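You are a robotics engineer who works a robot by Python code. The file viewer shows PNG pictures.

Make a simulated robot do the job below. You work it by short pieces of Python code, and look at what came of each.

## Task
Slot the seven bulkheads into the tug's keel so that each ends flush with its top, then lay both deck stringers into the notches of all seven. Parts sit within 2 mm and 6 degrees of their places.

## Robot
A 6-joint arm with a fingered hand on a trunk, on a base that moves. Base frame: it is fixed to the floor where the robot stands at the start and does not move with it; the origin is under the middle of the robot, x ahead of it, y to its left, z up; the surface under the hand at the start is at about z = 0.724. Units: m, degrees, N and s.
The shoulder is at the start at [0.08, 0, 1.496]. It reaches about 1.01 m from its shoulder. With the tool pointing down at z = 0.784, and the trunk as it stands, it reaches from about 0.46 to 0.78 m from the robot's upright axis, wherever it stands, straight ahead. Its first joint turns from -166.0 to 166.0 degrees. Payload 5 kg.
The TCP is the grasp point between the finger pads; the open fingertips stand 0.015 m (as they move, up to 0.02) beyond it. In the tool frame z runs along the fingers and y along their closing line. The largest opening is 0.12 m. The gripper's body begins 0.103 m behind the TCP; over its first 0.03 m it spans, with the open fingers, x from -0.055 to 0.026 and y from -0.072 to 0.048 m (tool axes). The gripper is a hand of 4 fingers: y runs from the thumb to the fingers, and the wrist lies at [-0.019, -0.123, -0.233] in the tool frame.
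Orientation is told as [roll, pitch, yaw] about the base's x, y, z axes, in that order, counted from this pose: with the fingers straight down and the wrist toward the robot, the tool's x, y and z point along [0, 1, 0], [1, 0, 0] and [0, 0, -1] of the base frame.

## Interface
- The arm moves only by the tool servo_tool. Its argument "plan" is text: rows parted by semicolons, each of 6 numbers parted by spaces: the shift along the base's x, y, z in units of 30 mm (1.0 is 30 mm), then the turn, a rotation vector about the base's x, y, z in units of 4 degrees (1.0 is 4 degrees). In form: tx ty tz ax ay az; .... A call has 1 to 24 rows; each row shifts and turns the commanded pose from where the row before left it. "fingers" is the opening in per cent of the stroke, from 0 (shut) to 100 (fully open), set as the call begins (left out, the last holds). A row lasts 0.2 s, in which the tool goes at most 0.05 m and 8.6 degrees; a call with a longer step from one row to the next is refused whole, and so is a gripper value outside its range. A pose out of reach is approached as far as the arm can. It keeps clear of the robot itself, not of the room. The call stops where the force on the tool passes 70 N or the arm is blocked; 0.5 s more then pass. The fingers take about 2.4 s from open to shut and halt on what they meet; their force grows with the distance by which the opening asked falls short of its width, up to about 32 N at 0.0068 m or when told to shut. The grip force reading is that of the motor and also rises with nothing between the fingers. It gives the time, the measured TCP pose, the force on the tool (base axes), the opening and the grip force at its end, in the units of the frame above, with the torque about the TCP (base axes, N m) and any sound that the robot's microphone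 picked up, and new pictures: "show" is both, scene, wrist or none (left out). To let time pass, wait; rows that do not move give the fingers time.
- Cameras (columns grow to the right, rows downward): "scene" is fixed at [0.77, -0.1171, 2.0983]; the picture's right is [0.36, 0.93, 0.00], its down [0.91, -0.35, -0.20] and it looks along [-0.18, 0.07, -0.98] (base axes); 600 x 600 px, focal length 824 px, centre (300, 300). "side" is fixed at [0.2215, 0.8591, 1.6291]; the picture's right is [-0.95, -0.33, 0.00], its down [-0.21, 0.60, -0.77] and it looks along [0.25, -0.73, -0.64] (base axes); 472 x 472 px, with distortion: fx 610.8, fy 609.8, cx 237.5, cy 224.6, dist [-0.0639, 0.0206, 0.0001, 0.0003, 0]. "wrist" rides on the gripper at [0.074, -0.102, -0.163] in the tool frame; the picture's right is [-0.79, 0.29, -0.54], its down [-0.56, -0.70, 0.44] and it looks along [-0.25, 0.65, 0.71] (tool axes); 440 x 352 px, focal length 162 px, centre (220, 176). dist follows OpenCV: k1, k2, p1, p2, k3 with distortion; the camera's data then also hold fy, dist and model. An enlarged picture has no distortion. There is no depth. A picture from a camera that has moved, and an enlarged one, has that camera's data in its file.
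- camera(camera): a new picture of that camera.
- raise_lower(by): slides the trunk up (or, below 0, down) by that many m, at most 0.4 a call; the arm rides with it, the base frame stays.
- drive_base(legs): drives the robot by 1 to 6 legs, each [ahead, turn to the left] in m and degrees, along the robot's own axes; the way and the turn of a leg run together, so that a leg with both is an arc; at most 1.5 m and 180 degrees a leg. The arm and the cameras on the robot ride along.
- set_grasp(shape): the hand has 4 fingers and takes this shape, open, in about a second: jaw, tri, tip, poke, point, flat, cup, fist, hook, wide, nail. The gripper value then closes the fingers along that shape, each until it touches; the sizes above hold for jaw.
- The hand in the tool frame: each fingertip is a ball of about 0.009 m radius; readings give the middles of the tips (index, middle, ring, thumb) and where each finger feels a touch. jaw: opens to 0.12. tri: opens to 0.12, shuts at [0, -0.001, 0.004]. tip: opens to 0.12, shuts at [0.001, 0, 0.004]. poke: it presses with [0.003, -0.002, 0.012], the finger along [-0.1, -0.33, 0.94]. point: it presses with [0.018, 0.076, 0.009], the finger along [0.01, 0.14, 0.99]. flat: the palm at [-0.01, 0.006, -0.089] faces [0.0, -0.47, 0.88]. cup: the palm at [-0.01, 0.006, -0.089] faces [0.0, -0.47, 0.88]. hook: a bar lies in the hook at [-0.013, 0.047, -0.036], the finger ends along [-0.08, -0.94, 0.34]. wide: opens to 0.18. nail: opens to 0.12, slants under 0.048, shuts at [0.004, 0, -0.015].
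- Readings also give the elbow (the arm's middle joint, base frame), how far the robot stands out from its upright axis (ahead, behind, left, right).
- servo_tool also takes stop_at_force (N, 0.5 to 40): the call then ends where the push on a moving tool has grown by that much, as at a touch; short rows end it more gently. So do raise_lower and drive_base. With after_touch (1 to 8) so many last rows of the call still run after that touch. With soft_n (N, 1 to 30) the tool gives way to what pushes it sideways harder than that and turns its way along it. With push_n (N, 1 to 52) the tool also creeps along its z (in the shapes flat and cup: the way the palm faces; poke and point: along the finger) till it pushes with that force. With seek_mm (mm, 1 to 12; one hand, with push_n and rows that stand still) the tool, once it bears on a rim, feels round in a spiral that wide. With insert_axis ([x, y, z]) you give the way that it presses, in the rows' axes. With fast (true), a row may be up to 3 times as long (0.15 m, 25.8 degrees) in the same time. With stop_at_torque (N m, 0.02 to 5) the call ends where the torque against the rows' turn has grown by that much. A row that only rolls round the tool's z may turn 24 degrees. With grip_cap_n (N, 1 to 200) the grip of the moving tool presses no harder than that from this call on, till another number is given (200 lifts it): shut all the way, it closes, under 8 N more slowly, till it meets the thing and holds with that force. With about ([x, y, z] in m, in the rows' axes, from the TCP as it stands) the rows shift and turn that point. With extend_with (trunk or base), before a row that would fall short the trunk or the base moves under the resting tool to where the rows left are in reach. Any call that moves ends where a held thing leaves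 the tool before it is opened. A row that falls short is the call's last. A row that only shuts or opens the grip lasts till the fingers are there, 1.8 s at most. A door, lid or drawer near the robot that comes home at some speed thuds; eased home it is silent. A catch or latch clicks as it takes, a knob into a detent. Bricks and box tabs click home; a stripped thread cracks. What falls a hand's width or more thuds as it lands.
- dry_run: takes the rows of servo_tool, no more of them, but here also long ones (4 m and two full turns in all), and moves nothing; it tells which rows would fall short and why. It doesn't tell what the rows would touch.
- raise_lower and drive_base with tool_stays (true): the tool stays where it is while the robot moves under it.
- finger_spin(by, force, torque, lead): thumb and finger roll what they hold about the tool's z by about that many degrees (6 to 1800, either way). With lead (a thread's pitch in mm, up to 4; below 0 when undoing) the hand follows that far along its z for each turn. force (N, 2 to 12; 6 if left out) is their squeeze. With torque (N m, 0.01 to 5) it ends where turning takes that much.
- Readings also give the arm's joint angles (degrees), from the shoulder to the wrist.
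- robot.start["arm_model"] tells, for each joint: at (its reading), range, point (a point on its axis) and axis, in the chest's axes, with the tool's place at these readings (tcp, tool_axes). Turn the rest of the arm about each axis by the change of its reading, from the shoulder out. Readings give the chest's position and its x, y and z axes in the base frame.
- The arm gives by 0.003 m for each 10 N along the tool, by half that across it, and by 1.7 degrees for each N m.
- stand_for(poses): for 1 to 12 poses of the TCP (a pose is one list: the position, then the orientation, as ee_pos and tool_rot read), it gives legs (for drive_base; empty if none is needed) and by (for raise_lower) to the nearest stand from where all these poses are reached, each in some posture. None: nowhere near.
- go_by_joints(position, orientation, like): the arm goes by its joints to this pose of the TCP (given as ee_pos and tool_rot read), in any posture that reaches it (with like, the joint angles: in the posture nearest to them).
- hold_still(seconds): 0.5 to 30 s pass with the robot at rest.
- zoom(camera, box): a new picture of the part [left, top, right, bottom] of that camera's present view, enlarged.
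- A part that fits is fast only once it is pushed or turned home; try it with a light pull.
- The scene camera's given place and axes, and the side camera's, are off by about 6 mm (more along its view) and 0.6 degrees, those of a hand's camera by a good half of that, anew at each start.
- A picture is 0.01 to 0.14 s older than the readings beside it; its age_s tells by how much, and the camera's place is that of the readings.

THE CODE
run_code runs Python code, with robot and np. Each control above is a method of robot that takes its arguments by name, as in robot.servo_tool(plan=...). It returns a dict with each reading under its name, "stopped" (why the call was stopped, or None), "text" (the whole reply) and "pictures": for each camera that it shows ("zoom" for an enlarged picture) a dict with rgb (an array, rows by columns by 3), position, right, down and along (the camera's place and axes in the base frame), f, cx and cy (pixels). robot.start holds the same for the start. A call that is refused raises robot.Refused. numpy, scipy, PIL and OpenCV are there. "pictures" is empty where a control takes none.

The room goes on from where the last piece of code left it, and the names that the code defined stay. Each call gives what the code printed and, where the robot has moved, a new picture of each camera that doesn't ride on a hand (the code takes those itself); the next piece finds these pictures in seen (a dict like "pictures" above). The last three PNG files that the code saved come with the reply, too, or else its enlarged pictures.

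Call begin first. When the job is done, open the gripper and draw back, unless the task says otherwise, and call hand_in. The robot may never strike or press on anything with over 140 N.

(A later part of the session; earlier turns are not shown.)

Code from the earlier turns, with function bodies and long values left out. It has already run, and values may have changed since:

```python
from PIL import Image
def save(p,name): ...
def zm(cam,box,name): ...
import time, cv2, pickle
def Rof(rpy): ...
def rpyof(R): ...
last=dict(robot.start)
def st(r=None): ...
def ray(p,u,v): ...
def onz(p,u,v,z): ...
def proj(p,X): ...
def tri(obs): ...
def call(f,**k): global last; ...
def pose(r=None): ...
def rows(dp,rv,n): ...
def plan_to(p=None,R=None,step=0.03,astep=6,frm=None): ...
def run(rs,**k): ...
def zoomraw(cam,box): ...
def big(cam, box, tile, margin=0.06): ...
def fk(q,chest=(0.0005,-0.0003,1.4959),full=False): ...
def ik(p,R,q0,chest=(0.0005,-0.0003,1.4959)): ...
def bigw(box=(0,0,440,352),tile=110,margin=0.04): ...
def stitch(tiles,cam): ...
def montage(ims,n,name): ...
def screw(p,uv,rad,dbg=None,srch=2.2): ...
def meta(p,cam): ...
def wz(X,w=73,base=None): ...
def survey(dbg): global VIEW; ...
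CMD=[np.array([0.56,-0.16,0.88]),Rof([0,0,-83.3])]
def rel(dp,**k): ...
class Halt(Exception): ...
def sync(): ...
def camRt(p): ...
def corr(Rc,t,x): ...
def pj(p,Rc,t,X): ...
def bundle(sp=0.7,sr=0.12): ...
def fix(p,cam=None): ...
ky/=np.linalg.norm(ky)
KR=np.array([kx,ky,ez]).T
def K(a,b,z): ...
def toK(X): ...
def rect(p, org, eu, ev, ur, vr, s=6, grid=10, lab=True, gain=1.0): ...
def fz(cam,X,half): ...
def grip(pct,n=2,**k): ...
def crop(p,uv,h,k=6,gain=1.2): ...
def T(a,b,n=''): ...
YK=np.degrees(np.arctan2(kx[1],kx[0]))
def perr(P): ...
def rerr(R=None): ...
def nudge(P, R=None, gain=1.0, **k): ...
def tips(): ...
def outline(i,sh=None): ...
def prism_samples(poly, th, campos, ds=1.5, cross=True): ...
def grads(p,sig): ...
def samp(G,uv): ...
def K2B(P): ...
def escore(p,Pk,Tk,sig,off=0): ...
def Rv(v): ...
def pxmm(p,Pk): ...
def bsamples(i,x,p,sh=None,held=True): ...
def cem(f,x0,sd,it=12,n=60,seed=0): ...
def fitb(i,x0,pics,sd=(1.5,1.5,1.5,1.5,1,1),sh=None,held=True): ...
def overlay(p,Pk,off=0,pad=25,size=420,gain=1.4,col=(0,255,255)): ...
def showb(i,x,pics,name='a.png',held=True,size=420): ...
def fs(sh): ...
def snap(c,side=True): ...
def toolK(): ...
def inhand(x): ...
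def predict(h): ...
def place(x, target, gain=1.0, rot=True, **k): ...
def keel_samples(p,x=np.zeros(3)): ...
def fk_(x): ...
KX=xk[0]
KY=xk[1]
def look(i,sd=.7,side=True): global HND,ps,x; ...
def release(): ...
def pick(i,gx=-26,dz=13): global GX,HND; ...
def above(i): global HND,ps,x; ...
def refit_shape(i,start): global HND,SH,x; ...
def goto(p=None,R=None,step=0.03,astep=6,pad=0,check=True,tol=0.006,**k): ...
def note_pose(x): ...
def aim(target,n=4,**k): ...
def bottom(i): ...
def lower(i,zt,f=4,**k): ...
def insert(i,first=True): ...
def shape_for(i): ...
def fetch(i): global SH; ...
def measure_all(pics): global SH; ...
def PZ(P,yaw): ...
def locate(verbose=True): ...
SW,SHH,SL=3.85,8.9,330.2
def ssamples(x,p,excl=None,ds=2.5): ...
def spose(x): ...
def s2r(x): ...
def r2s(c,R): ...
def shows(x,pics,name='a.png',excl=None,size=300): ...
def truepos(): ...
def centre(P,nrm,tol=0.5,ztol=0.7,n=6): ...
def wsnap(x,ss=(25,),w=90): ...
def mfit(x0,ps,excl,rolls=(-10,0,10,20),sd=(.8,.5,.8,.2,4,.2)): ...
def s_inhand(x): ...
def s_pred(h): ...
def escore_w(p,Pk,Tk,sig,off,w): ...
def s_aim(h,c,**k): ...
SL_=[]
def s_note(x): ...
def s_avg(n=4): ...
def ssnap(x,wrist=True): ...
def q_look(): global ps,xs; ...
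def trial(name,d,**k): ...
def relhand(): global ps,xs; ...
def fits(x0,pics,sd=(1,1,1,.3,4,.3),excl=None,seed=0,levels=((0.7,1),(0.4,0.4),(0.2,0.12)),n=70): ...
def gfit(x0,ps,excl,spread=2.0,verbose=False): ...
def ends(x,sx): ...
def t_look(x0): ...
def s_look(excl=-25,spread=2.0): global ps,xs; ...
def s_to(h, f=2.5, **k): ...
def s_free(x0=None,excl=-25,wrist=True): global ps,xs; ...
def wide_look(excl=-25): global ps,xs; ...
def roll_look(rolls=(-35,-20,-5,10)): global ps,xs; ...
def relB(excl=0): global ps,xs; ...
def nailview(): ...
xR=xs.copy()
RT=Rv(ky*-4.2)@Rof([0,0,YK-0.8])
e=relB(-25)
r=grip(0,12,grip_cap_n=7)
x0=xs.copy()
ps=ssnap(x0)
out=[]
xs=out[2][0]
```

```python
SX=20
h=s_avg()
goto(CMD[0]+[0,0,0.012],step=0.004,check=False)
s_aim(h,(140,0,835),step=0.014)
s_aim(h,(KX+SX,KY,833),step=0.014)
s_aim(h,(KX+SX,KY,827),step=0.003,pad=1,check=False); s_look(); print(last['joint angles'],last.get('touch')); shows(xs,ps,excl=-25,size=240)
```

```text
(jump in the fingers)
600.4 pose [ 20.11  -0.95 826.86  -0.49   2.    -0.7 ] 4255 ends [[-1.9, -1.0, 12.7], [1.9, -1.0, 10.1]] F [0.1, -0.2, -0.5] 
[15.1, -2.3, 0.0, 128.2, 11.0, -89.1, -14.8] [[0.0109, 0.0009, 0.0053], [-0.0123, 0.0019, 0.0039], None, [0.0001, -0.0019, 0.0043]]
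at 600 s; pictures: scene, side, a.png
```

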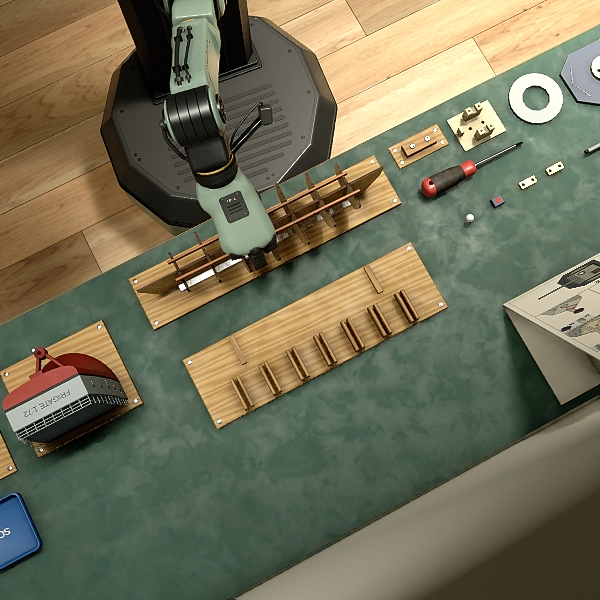

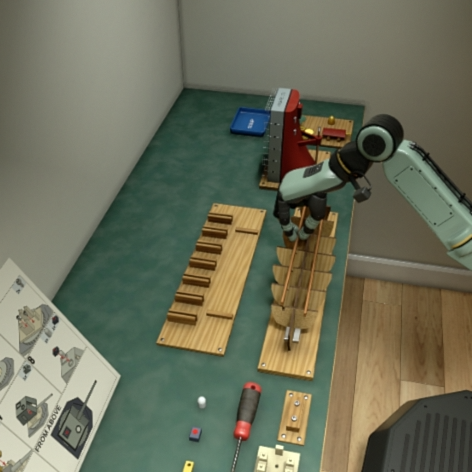

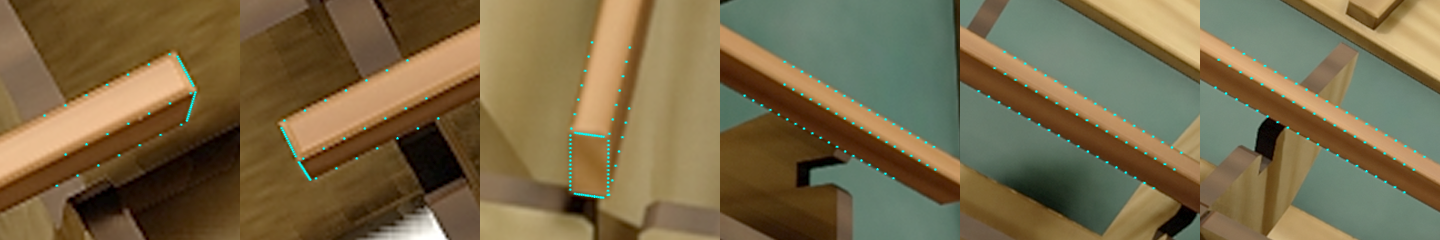

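```python
s_to(5)
for j in range(6):
    s_to(2.2+1.0*(j%2)); E=ends(xs,SX)
    if np.abs(E[:,0]).max()<0.65 and abs(E[0,2]-E[1,2])<1.4 and abs(E[:,1].mean())<0.9: break
shows(xs,ps,excl=-25,size=240); print(last.get('touch'))
```

```text
(jump in the fingers)
601.9 pose [ 20.74   1.94 822.24  -0.46   0.43  -0.16] 4449 ends [[0.3, 1.9, 8.0], [1.2, 1.9, 5.5]] F [0.1, 0.3, 0.0] 
603.1 pose [ 19.66  -1.23 817.48   0.19   0.19   0.3 ] 4405 ends [[0.5, -1.2, 1.5], [-1.1, -1.2, 2.5]] F [-0.2, -0.5, 0.9] 
603.9 pose [ 20.13  -0.63 818.28   0.12   0.23   0.31] 4477 ends [[1.0, -0.6, 2.5], [-0.7, -0.6, 3.1]] F [0.8, -0.4, 0.3] 
604.6 pose [ 18.76   0.27 817.42   0.32  -0.33  -0.08] 4478 ends [[-1.4, 0.3, 1.1], [-0.9, 0.3, 2.8]] F [0.1, 0.2, 0.1] 
605.2 pose [ 20.6    0.55 817.48   0.29  -0.05  -0.03] 4584 ends [[0.6, 0.6, 1.2], [0.8, 0.6, 2.8]] F [0.1, 0.6, -0.5] 
605.8 pose [ 20.31   0.31 817.04  -0.16   0.02  -0.03] 4547 ends [[0.3, 0.3, 2.0], [0.5, 0.3, 1.2]] F [-0.1, 0.6, -0.9] 
[[0.0104, 0.0007, 0.0047], [-0.012, 0.0023, 0.0043], None, [-0.0004, -0.0025, 0.0041]]
at 606 s; pictures: scene, side, a.png
```

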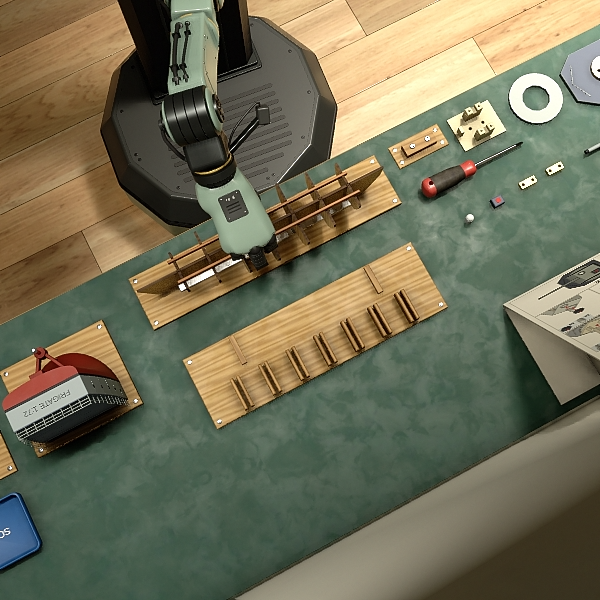

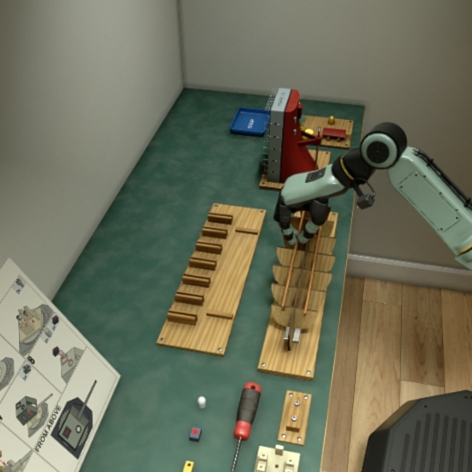

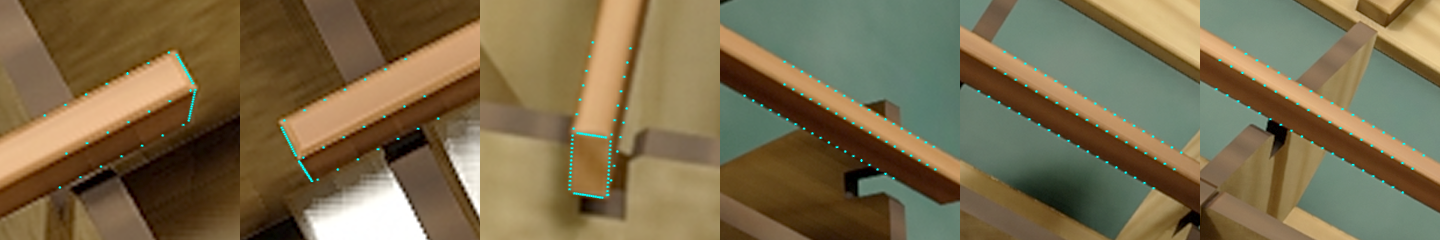

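```python
s_to(-2.2,f=2.0); print(last.get('touch'))
E=ends(xs,SX)
if not last['stopped'] and E[:,2].max()<-1.0 and np.abs(E[:,0]).max()<0.8:
    s_to(-4.5,f=2.0); print(last.get('touch'))
shows(xs,ps,excl=-25,size=240)
```

```text
606.8 pose [ 20.3   -0.44 813.8   -0.4    0.24   0.07] 4496 ends [[0.5, -0.5, -0.6], [0.2, -0.5, -2.8]] F [0.1, 0.6, -0.3] 
[[0.0118, 0.0007, 0.005], [-0.0116, 0.0022, 0.0047], None, [0.0006, -0.0022, 0.0038]]
at 607 s; pictures: scene, side, a.png
```

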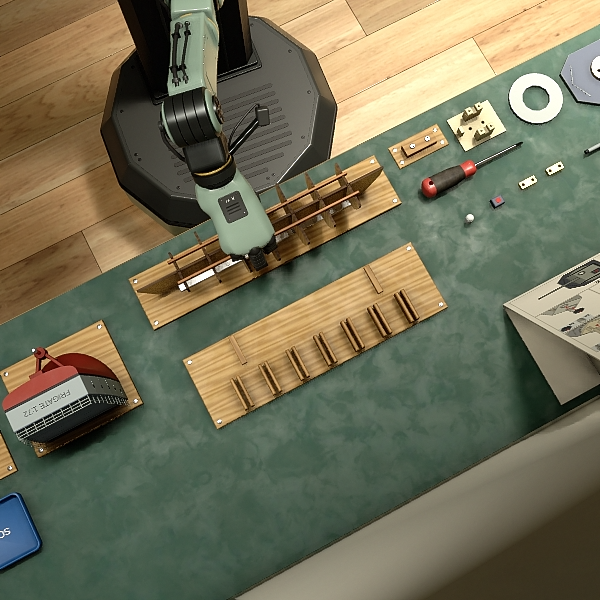

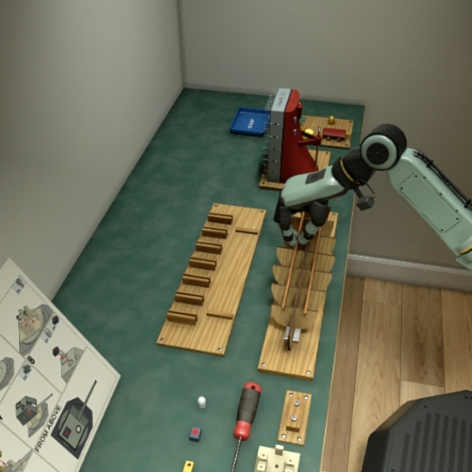

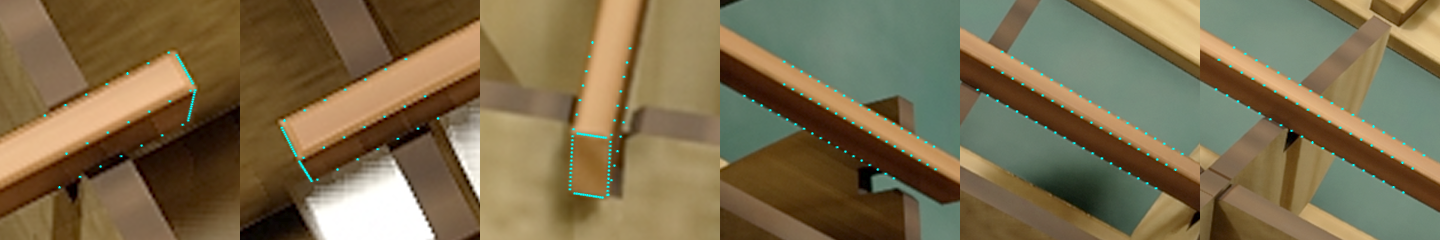

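```python
goto(CMD[0]+KR@np.array([-0.6,0.2,-2.6])/1000,step=0.001,pad=1,stop_at_force=2.0,check=False); s_look(); print(last.get('touch')); shows(xs,ps,excl=-25,size=240)
```

```text
STOPPED stopped in row 4: the force on the tool changed by as much as was asked; the commanded pose now lies on the row's line, as far along as the tool got
608.1 pose [ 20.06  -1.07 812.95  -0.17   1.25   0.08] 4469 ends [[0.3, -1.1, -2.1], [-0.2, -1.1, -3.0]] F [-0.2, -0.3, 0.5] stopped in row 4: 
[[0.0111, 0.0013, 0.0053], [-0.0119, 0.0032, 0.0032], None, [0.0019, -0.0031, 0.0047]]
at 608 s; pictures: scene, side, a.png
```

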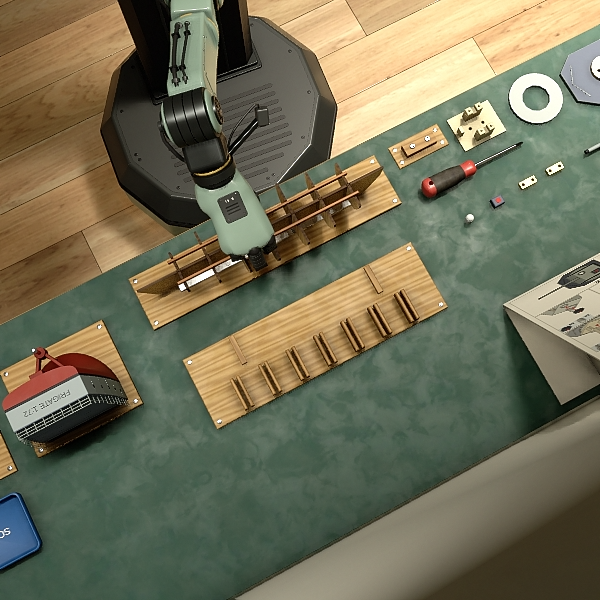

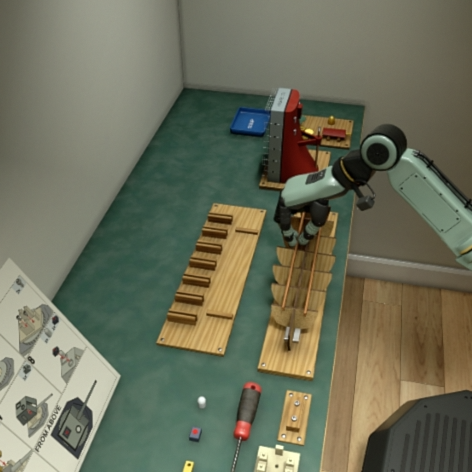

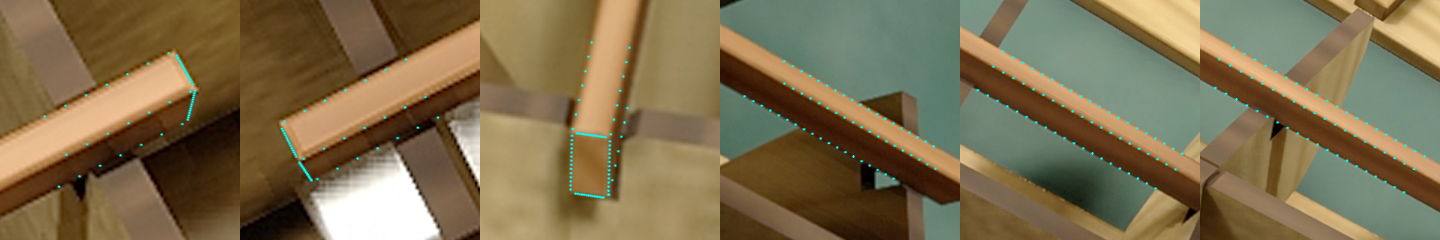

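```python
for j in range(3):
    if abs(xs[1])<0.6: break
    goto(CMD[0]+KR@np.array([0,-xs[1]*0.9,-0.2])/1000,step=0.0007,pad=1,stop_at_force=3.0,check=False); s_look()
E=ends(xs,SX)
assert E[:,2].max()<-1.0 and np.abs(E[:,0]).max()<0.7 and abs(xs[1])<1.3
r=grip(5.5,4,stop_at_force=12); st(); print(tips(),r.get('touch'))
s_free(); shows(xs,ps,excl=-25,size=240)
```

```text
608.8 pose [ 20.39  -0.25 812.94  -0.23   1.06   0.08] 4439 ends [[0.6, -0.3, -1.9], [0.1, -0.3, -3.2]] F [-0.5, -0.1, 0.4] 
t 610.9 pos [0.4149, -0.0571, 0.8232] rot [0.2, -3.6, 3.9] F [3.2, -0.3, 2.7] M [0.0, 0.05, -0.01] w 0.0073 gf 0.1 stop None
[[11.1, 11.7, 5.5], [-10.7, 13.3, 3.7], [-32.7, -4.5, -78.3], [-0.7, -12.7, 3.1]] [None, None, None, [0.0043, -0.0192, 0.0084]]
pose [ 20.07  -0.13 806.03  -0.04  -0.04   0.05] 4534 ends [[0.3, -0.1, -9.3], [0.0, -0.1, -9.5]]
at 611 s; pictures: scene, side, a.png
```

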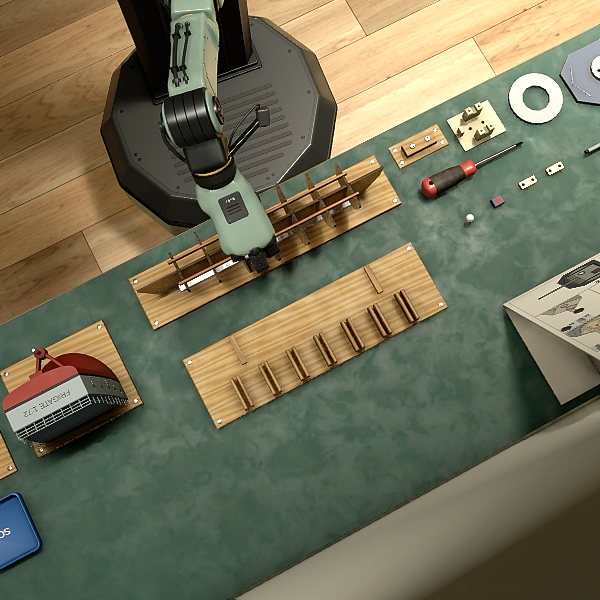

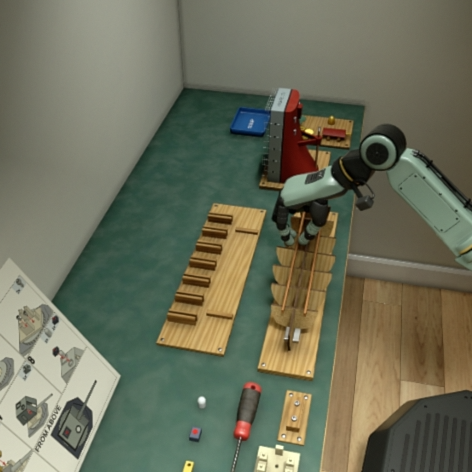

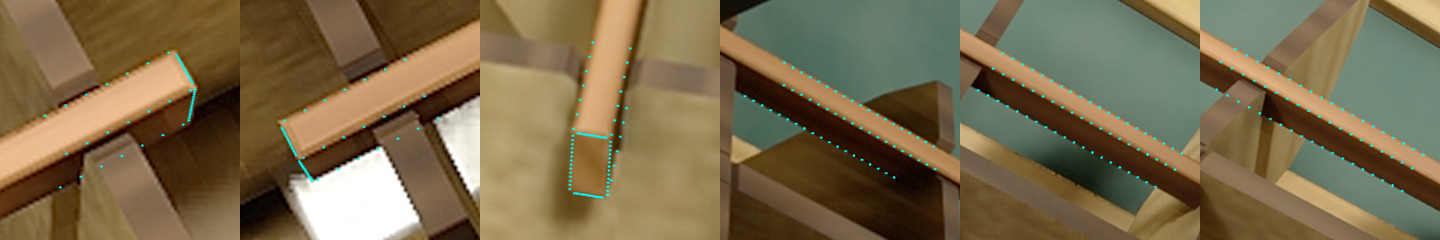

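```python
xBf=xs.copy()
r=rel([0,0,0.012],step=0.002,check=False); print(r['force'],r.get('touch'))
rel([0,0,0.07],step=0.015)
call(robot.raise_lower,by=0.22); sync(); st()
call(robot.set_grasp,shape='jaw'); grip(100,6)
goto([0.42,-0.36,1.15],[0,0,0],step=0.03); st()
S2=fix(big('scene',[120,140,410,330],100)); D2=fix(big('side',[255,165,350,365],79))
measure_all([S2,D2])
for SX,x0 in ((-20,[-20.1,-0.65,806.1,0,0,0]),(20,[20,-0.1,806.1,0,0,0])):
    xx,s=max((fits(np.r_[x0,0,0,0],[S2,D2],sd=(.3,.5,.5,.1,1.5,.05),excl=None,seed=j) for j in range(3)),key=lambda a:a[1]); print('stringer',SX,xx[:6].round(2),int(s))
    R=spose(xx)
    for e in(-1,1):
        c=xx[:3]+R@[0,e*SL/2,SHH/2]; print('   top of end',c.round(1))
save(D2,'b.png'); Image.fromarray(rect(S2,[0,0,811],[0,1,0],[-1,0,0],(-180,180),(-65,65),s=4,grid=20,gain=1.3)).save('a.png')
montage([rect(D2,[0,158,0],[1,0,0],[0,0,1],(-32,32),(790,822),s=10,grid=5),rect(D2,[0,-154,0],[1,0,0],[0,0,1],(-32,32),(792,824),s=10,grid=5,gain=1.3)],2,'c.png')
```

```text
[-0.7, 0.7, -0.1] None
t 617.5 pos [0.4132, -0.0569, 1.1239] rot [0.3, -3.5, 3.8] F [-0.6, 0.0, 0.2] M [0.03, 0.05, 0.0] w 0.0077 gf 0.2 stop None
t 622.7 pos [0.4188, -0.3614, 1.1515] rot [-0.2, -0.1, 0.2] F [0.3, 0.7, 0.4] M [-0.03, 0.02, -0.02] w 0.1185 gf 0.1 stop None
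3 -156 [   0.12 -156.16  811.22   -0.3     0.3     0.15]
5 -104 [   0.05 -103.92  811.14    0.85    0.07   -0.03]
0 -52 [ -0.02 -52.2  811.13  -0.01  -0.1    0.06]
4 0 [  0.04   0.13 811.09   0.03  -0.12  -2.05]
1 52 [ -0.06  52.24 811.09  -0.03   0.03   0.  ]
6 104 [ -0.07 103.91 810.99  -0.11  -0.07   0.  ]
2 156 [  0.11 155.93 811.05  -0.02  -0.07   0.05]
stringer -20 [-19.79  -0.58 806.64  -0.08  -1.97   0.05] 5124
   top of end [ -19.8 -165.7  811.3]
   top of end [-20.1 164.5 810.9]
stringer 20 [ 20.4   -0.03 806.72  -0.04  -3.23   0.03] 5215
   top of end [  20.2 -165.1  811.3]
   top of end [ 20.1 165.1 811.1]
at 623 s; pictures: scene, side, b.png, a.png, c.png
```

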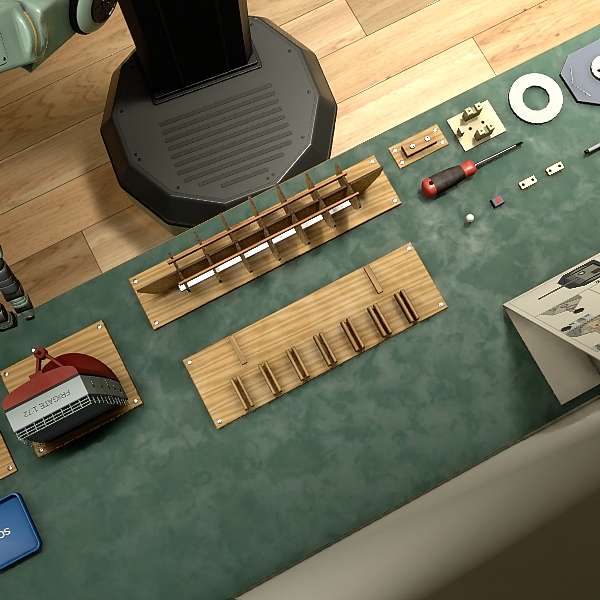

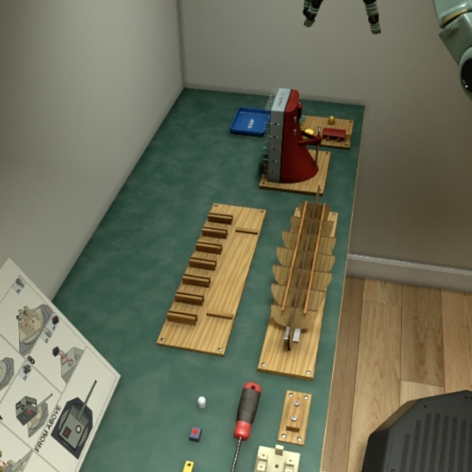

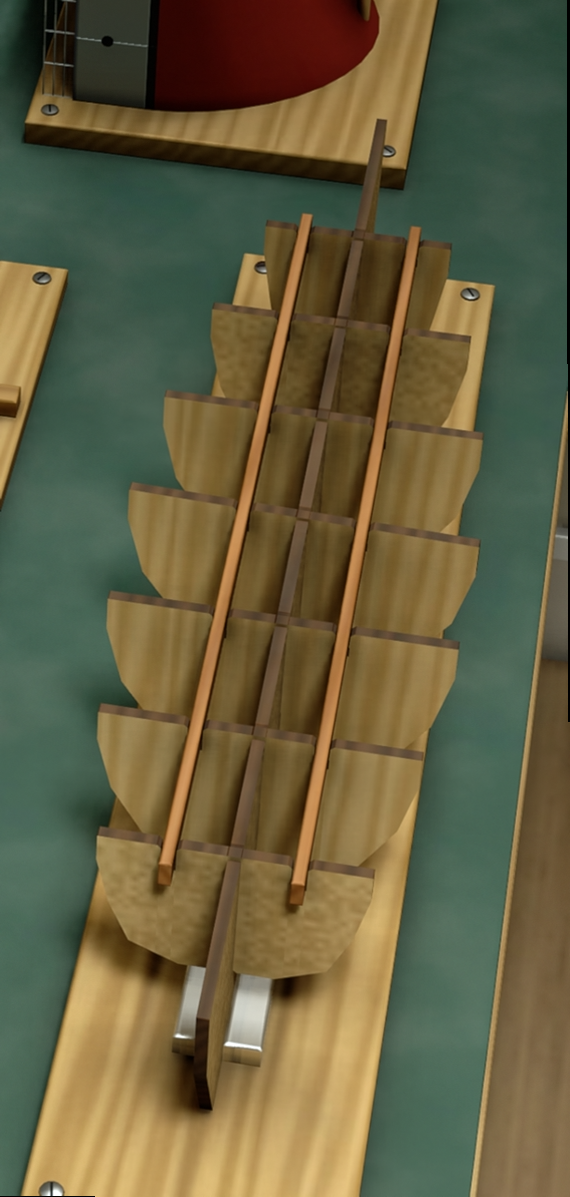

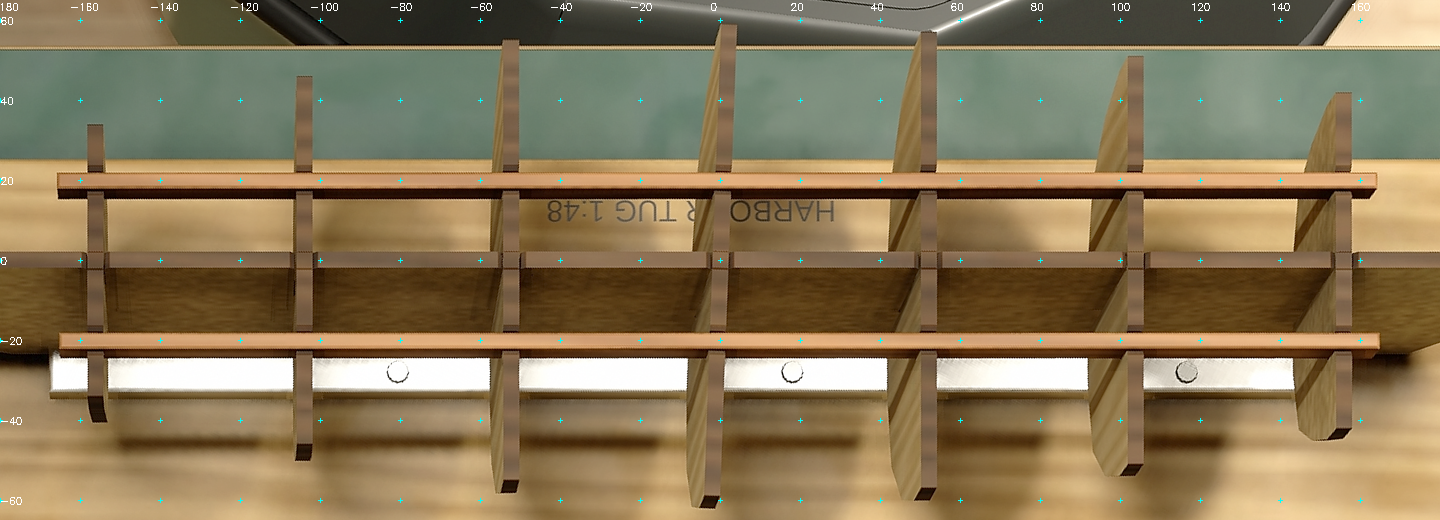

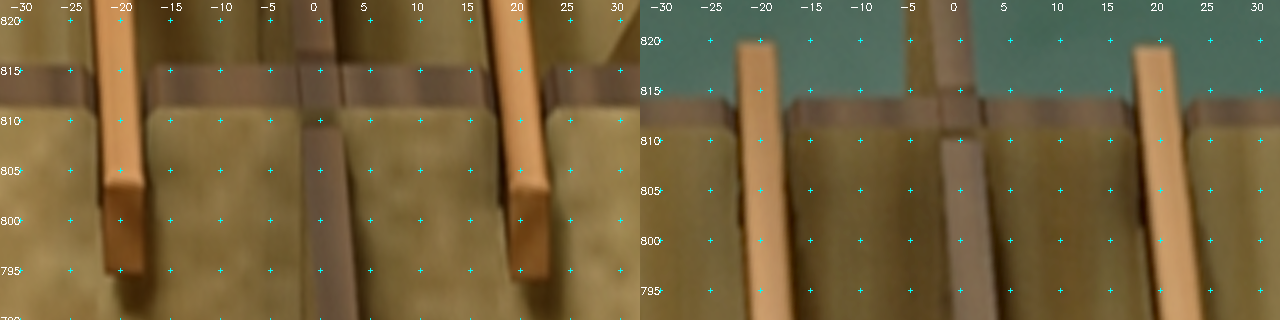

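```python
call(robot.hold_still,seconds=3)
a=np.asarray(robot.start['pictures']['scene']['rgb']).astype(np.float32); b=np.asarray(robot.camera(camera='scene')['pictures']['scene']['rgb']).astype(np.float32)
d=np.abs(cv2.GaussianBlur(a,(0,0),1)-cv2.GaussianBlur(b*np.median(a/(b+1)),(0,0),1)).max(2)
montage([b.astype(np.uint8),np.repeat(np.clip(d*4,0,255).astype(np.uint8)[...,None],3,2)],2,'a.png'); st()
```

```text
t 625.7 pos [0.4188, -0.3613, 1.1514] rot [-0.3, -0.1, 0.2] F [-0.1, -0.5, -0.1] M [0.01, 0.03, -0.03] w 0.1185 gf 0.1 stop None
at 626 s; pictures: scene, side, a.png
```

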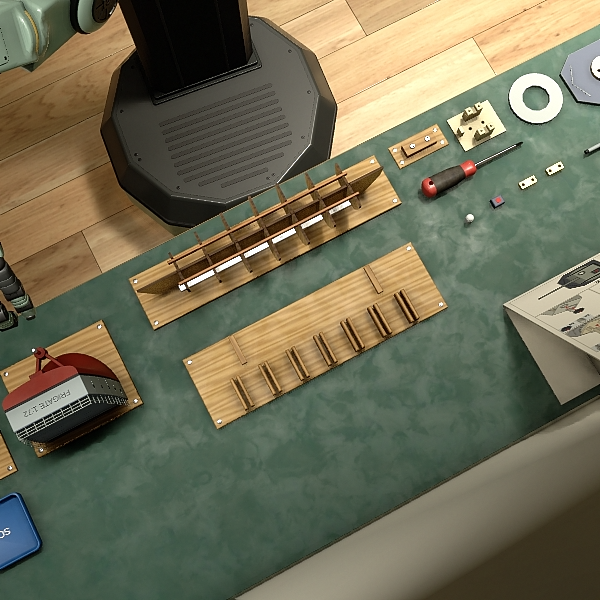

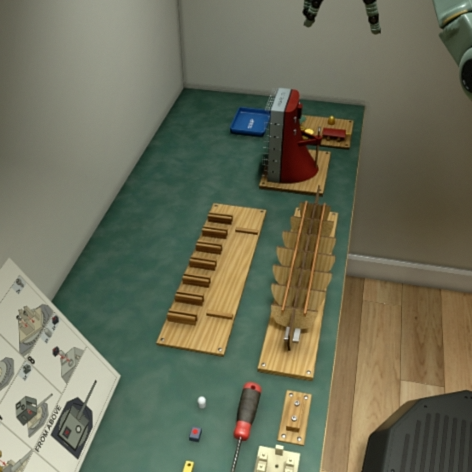

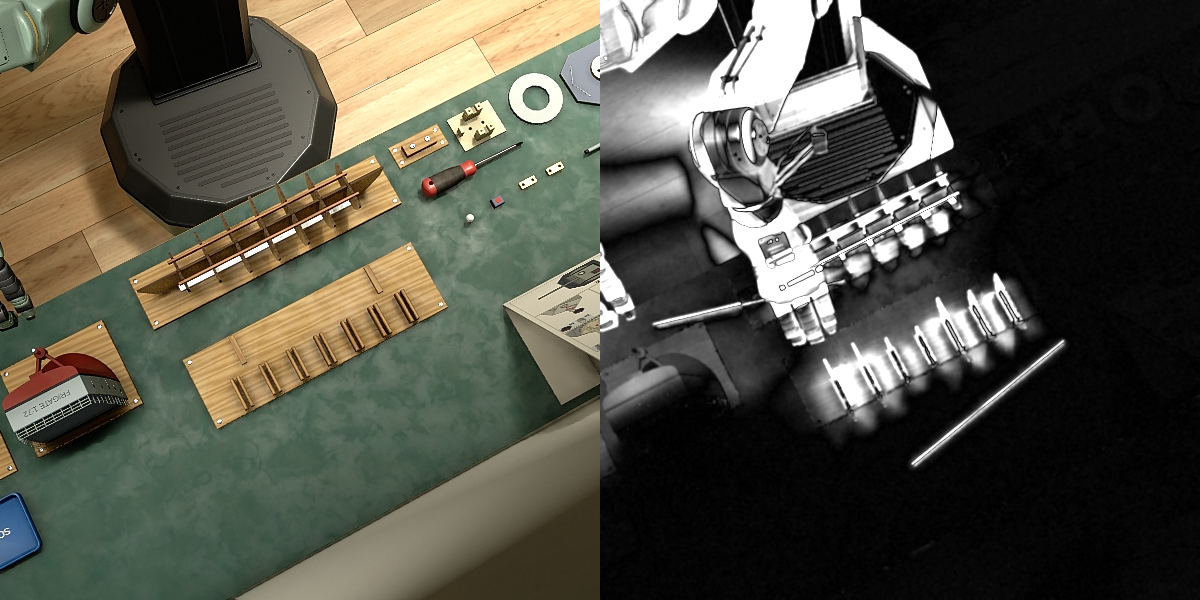

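Request:
hand_in()

```text
Handed in.
```

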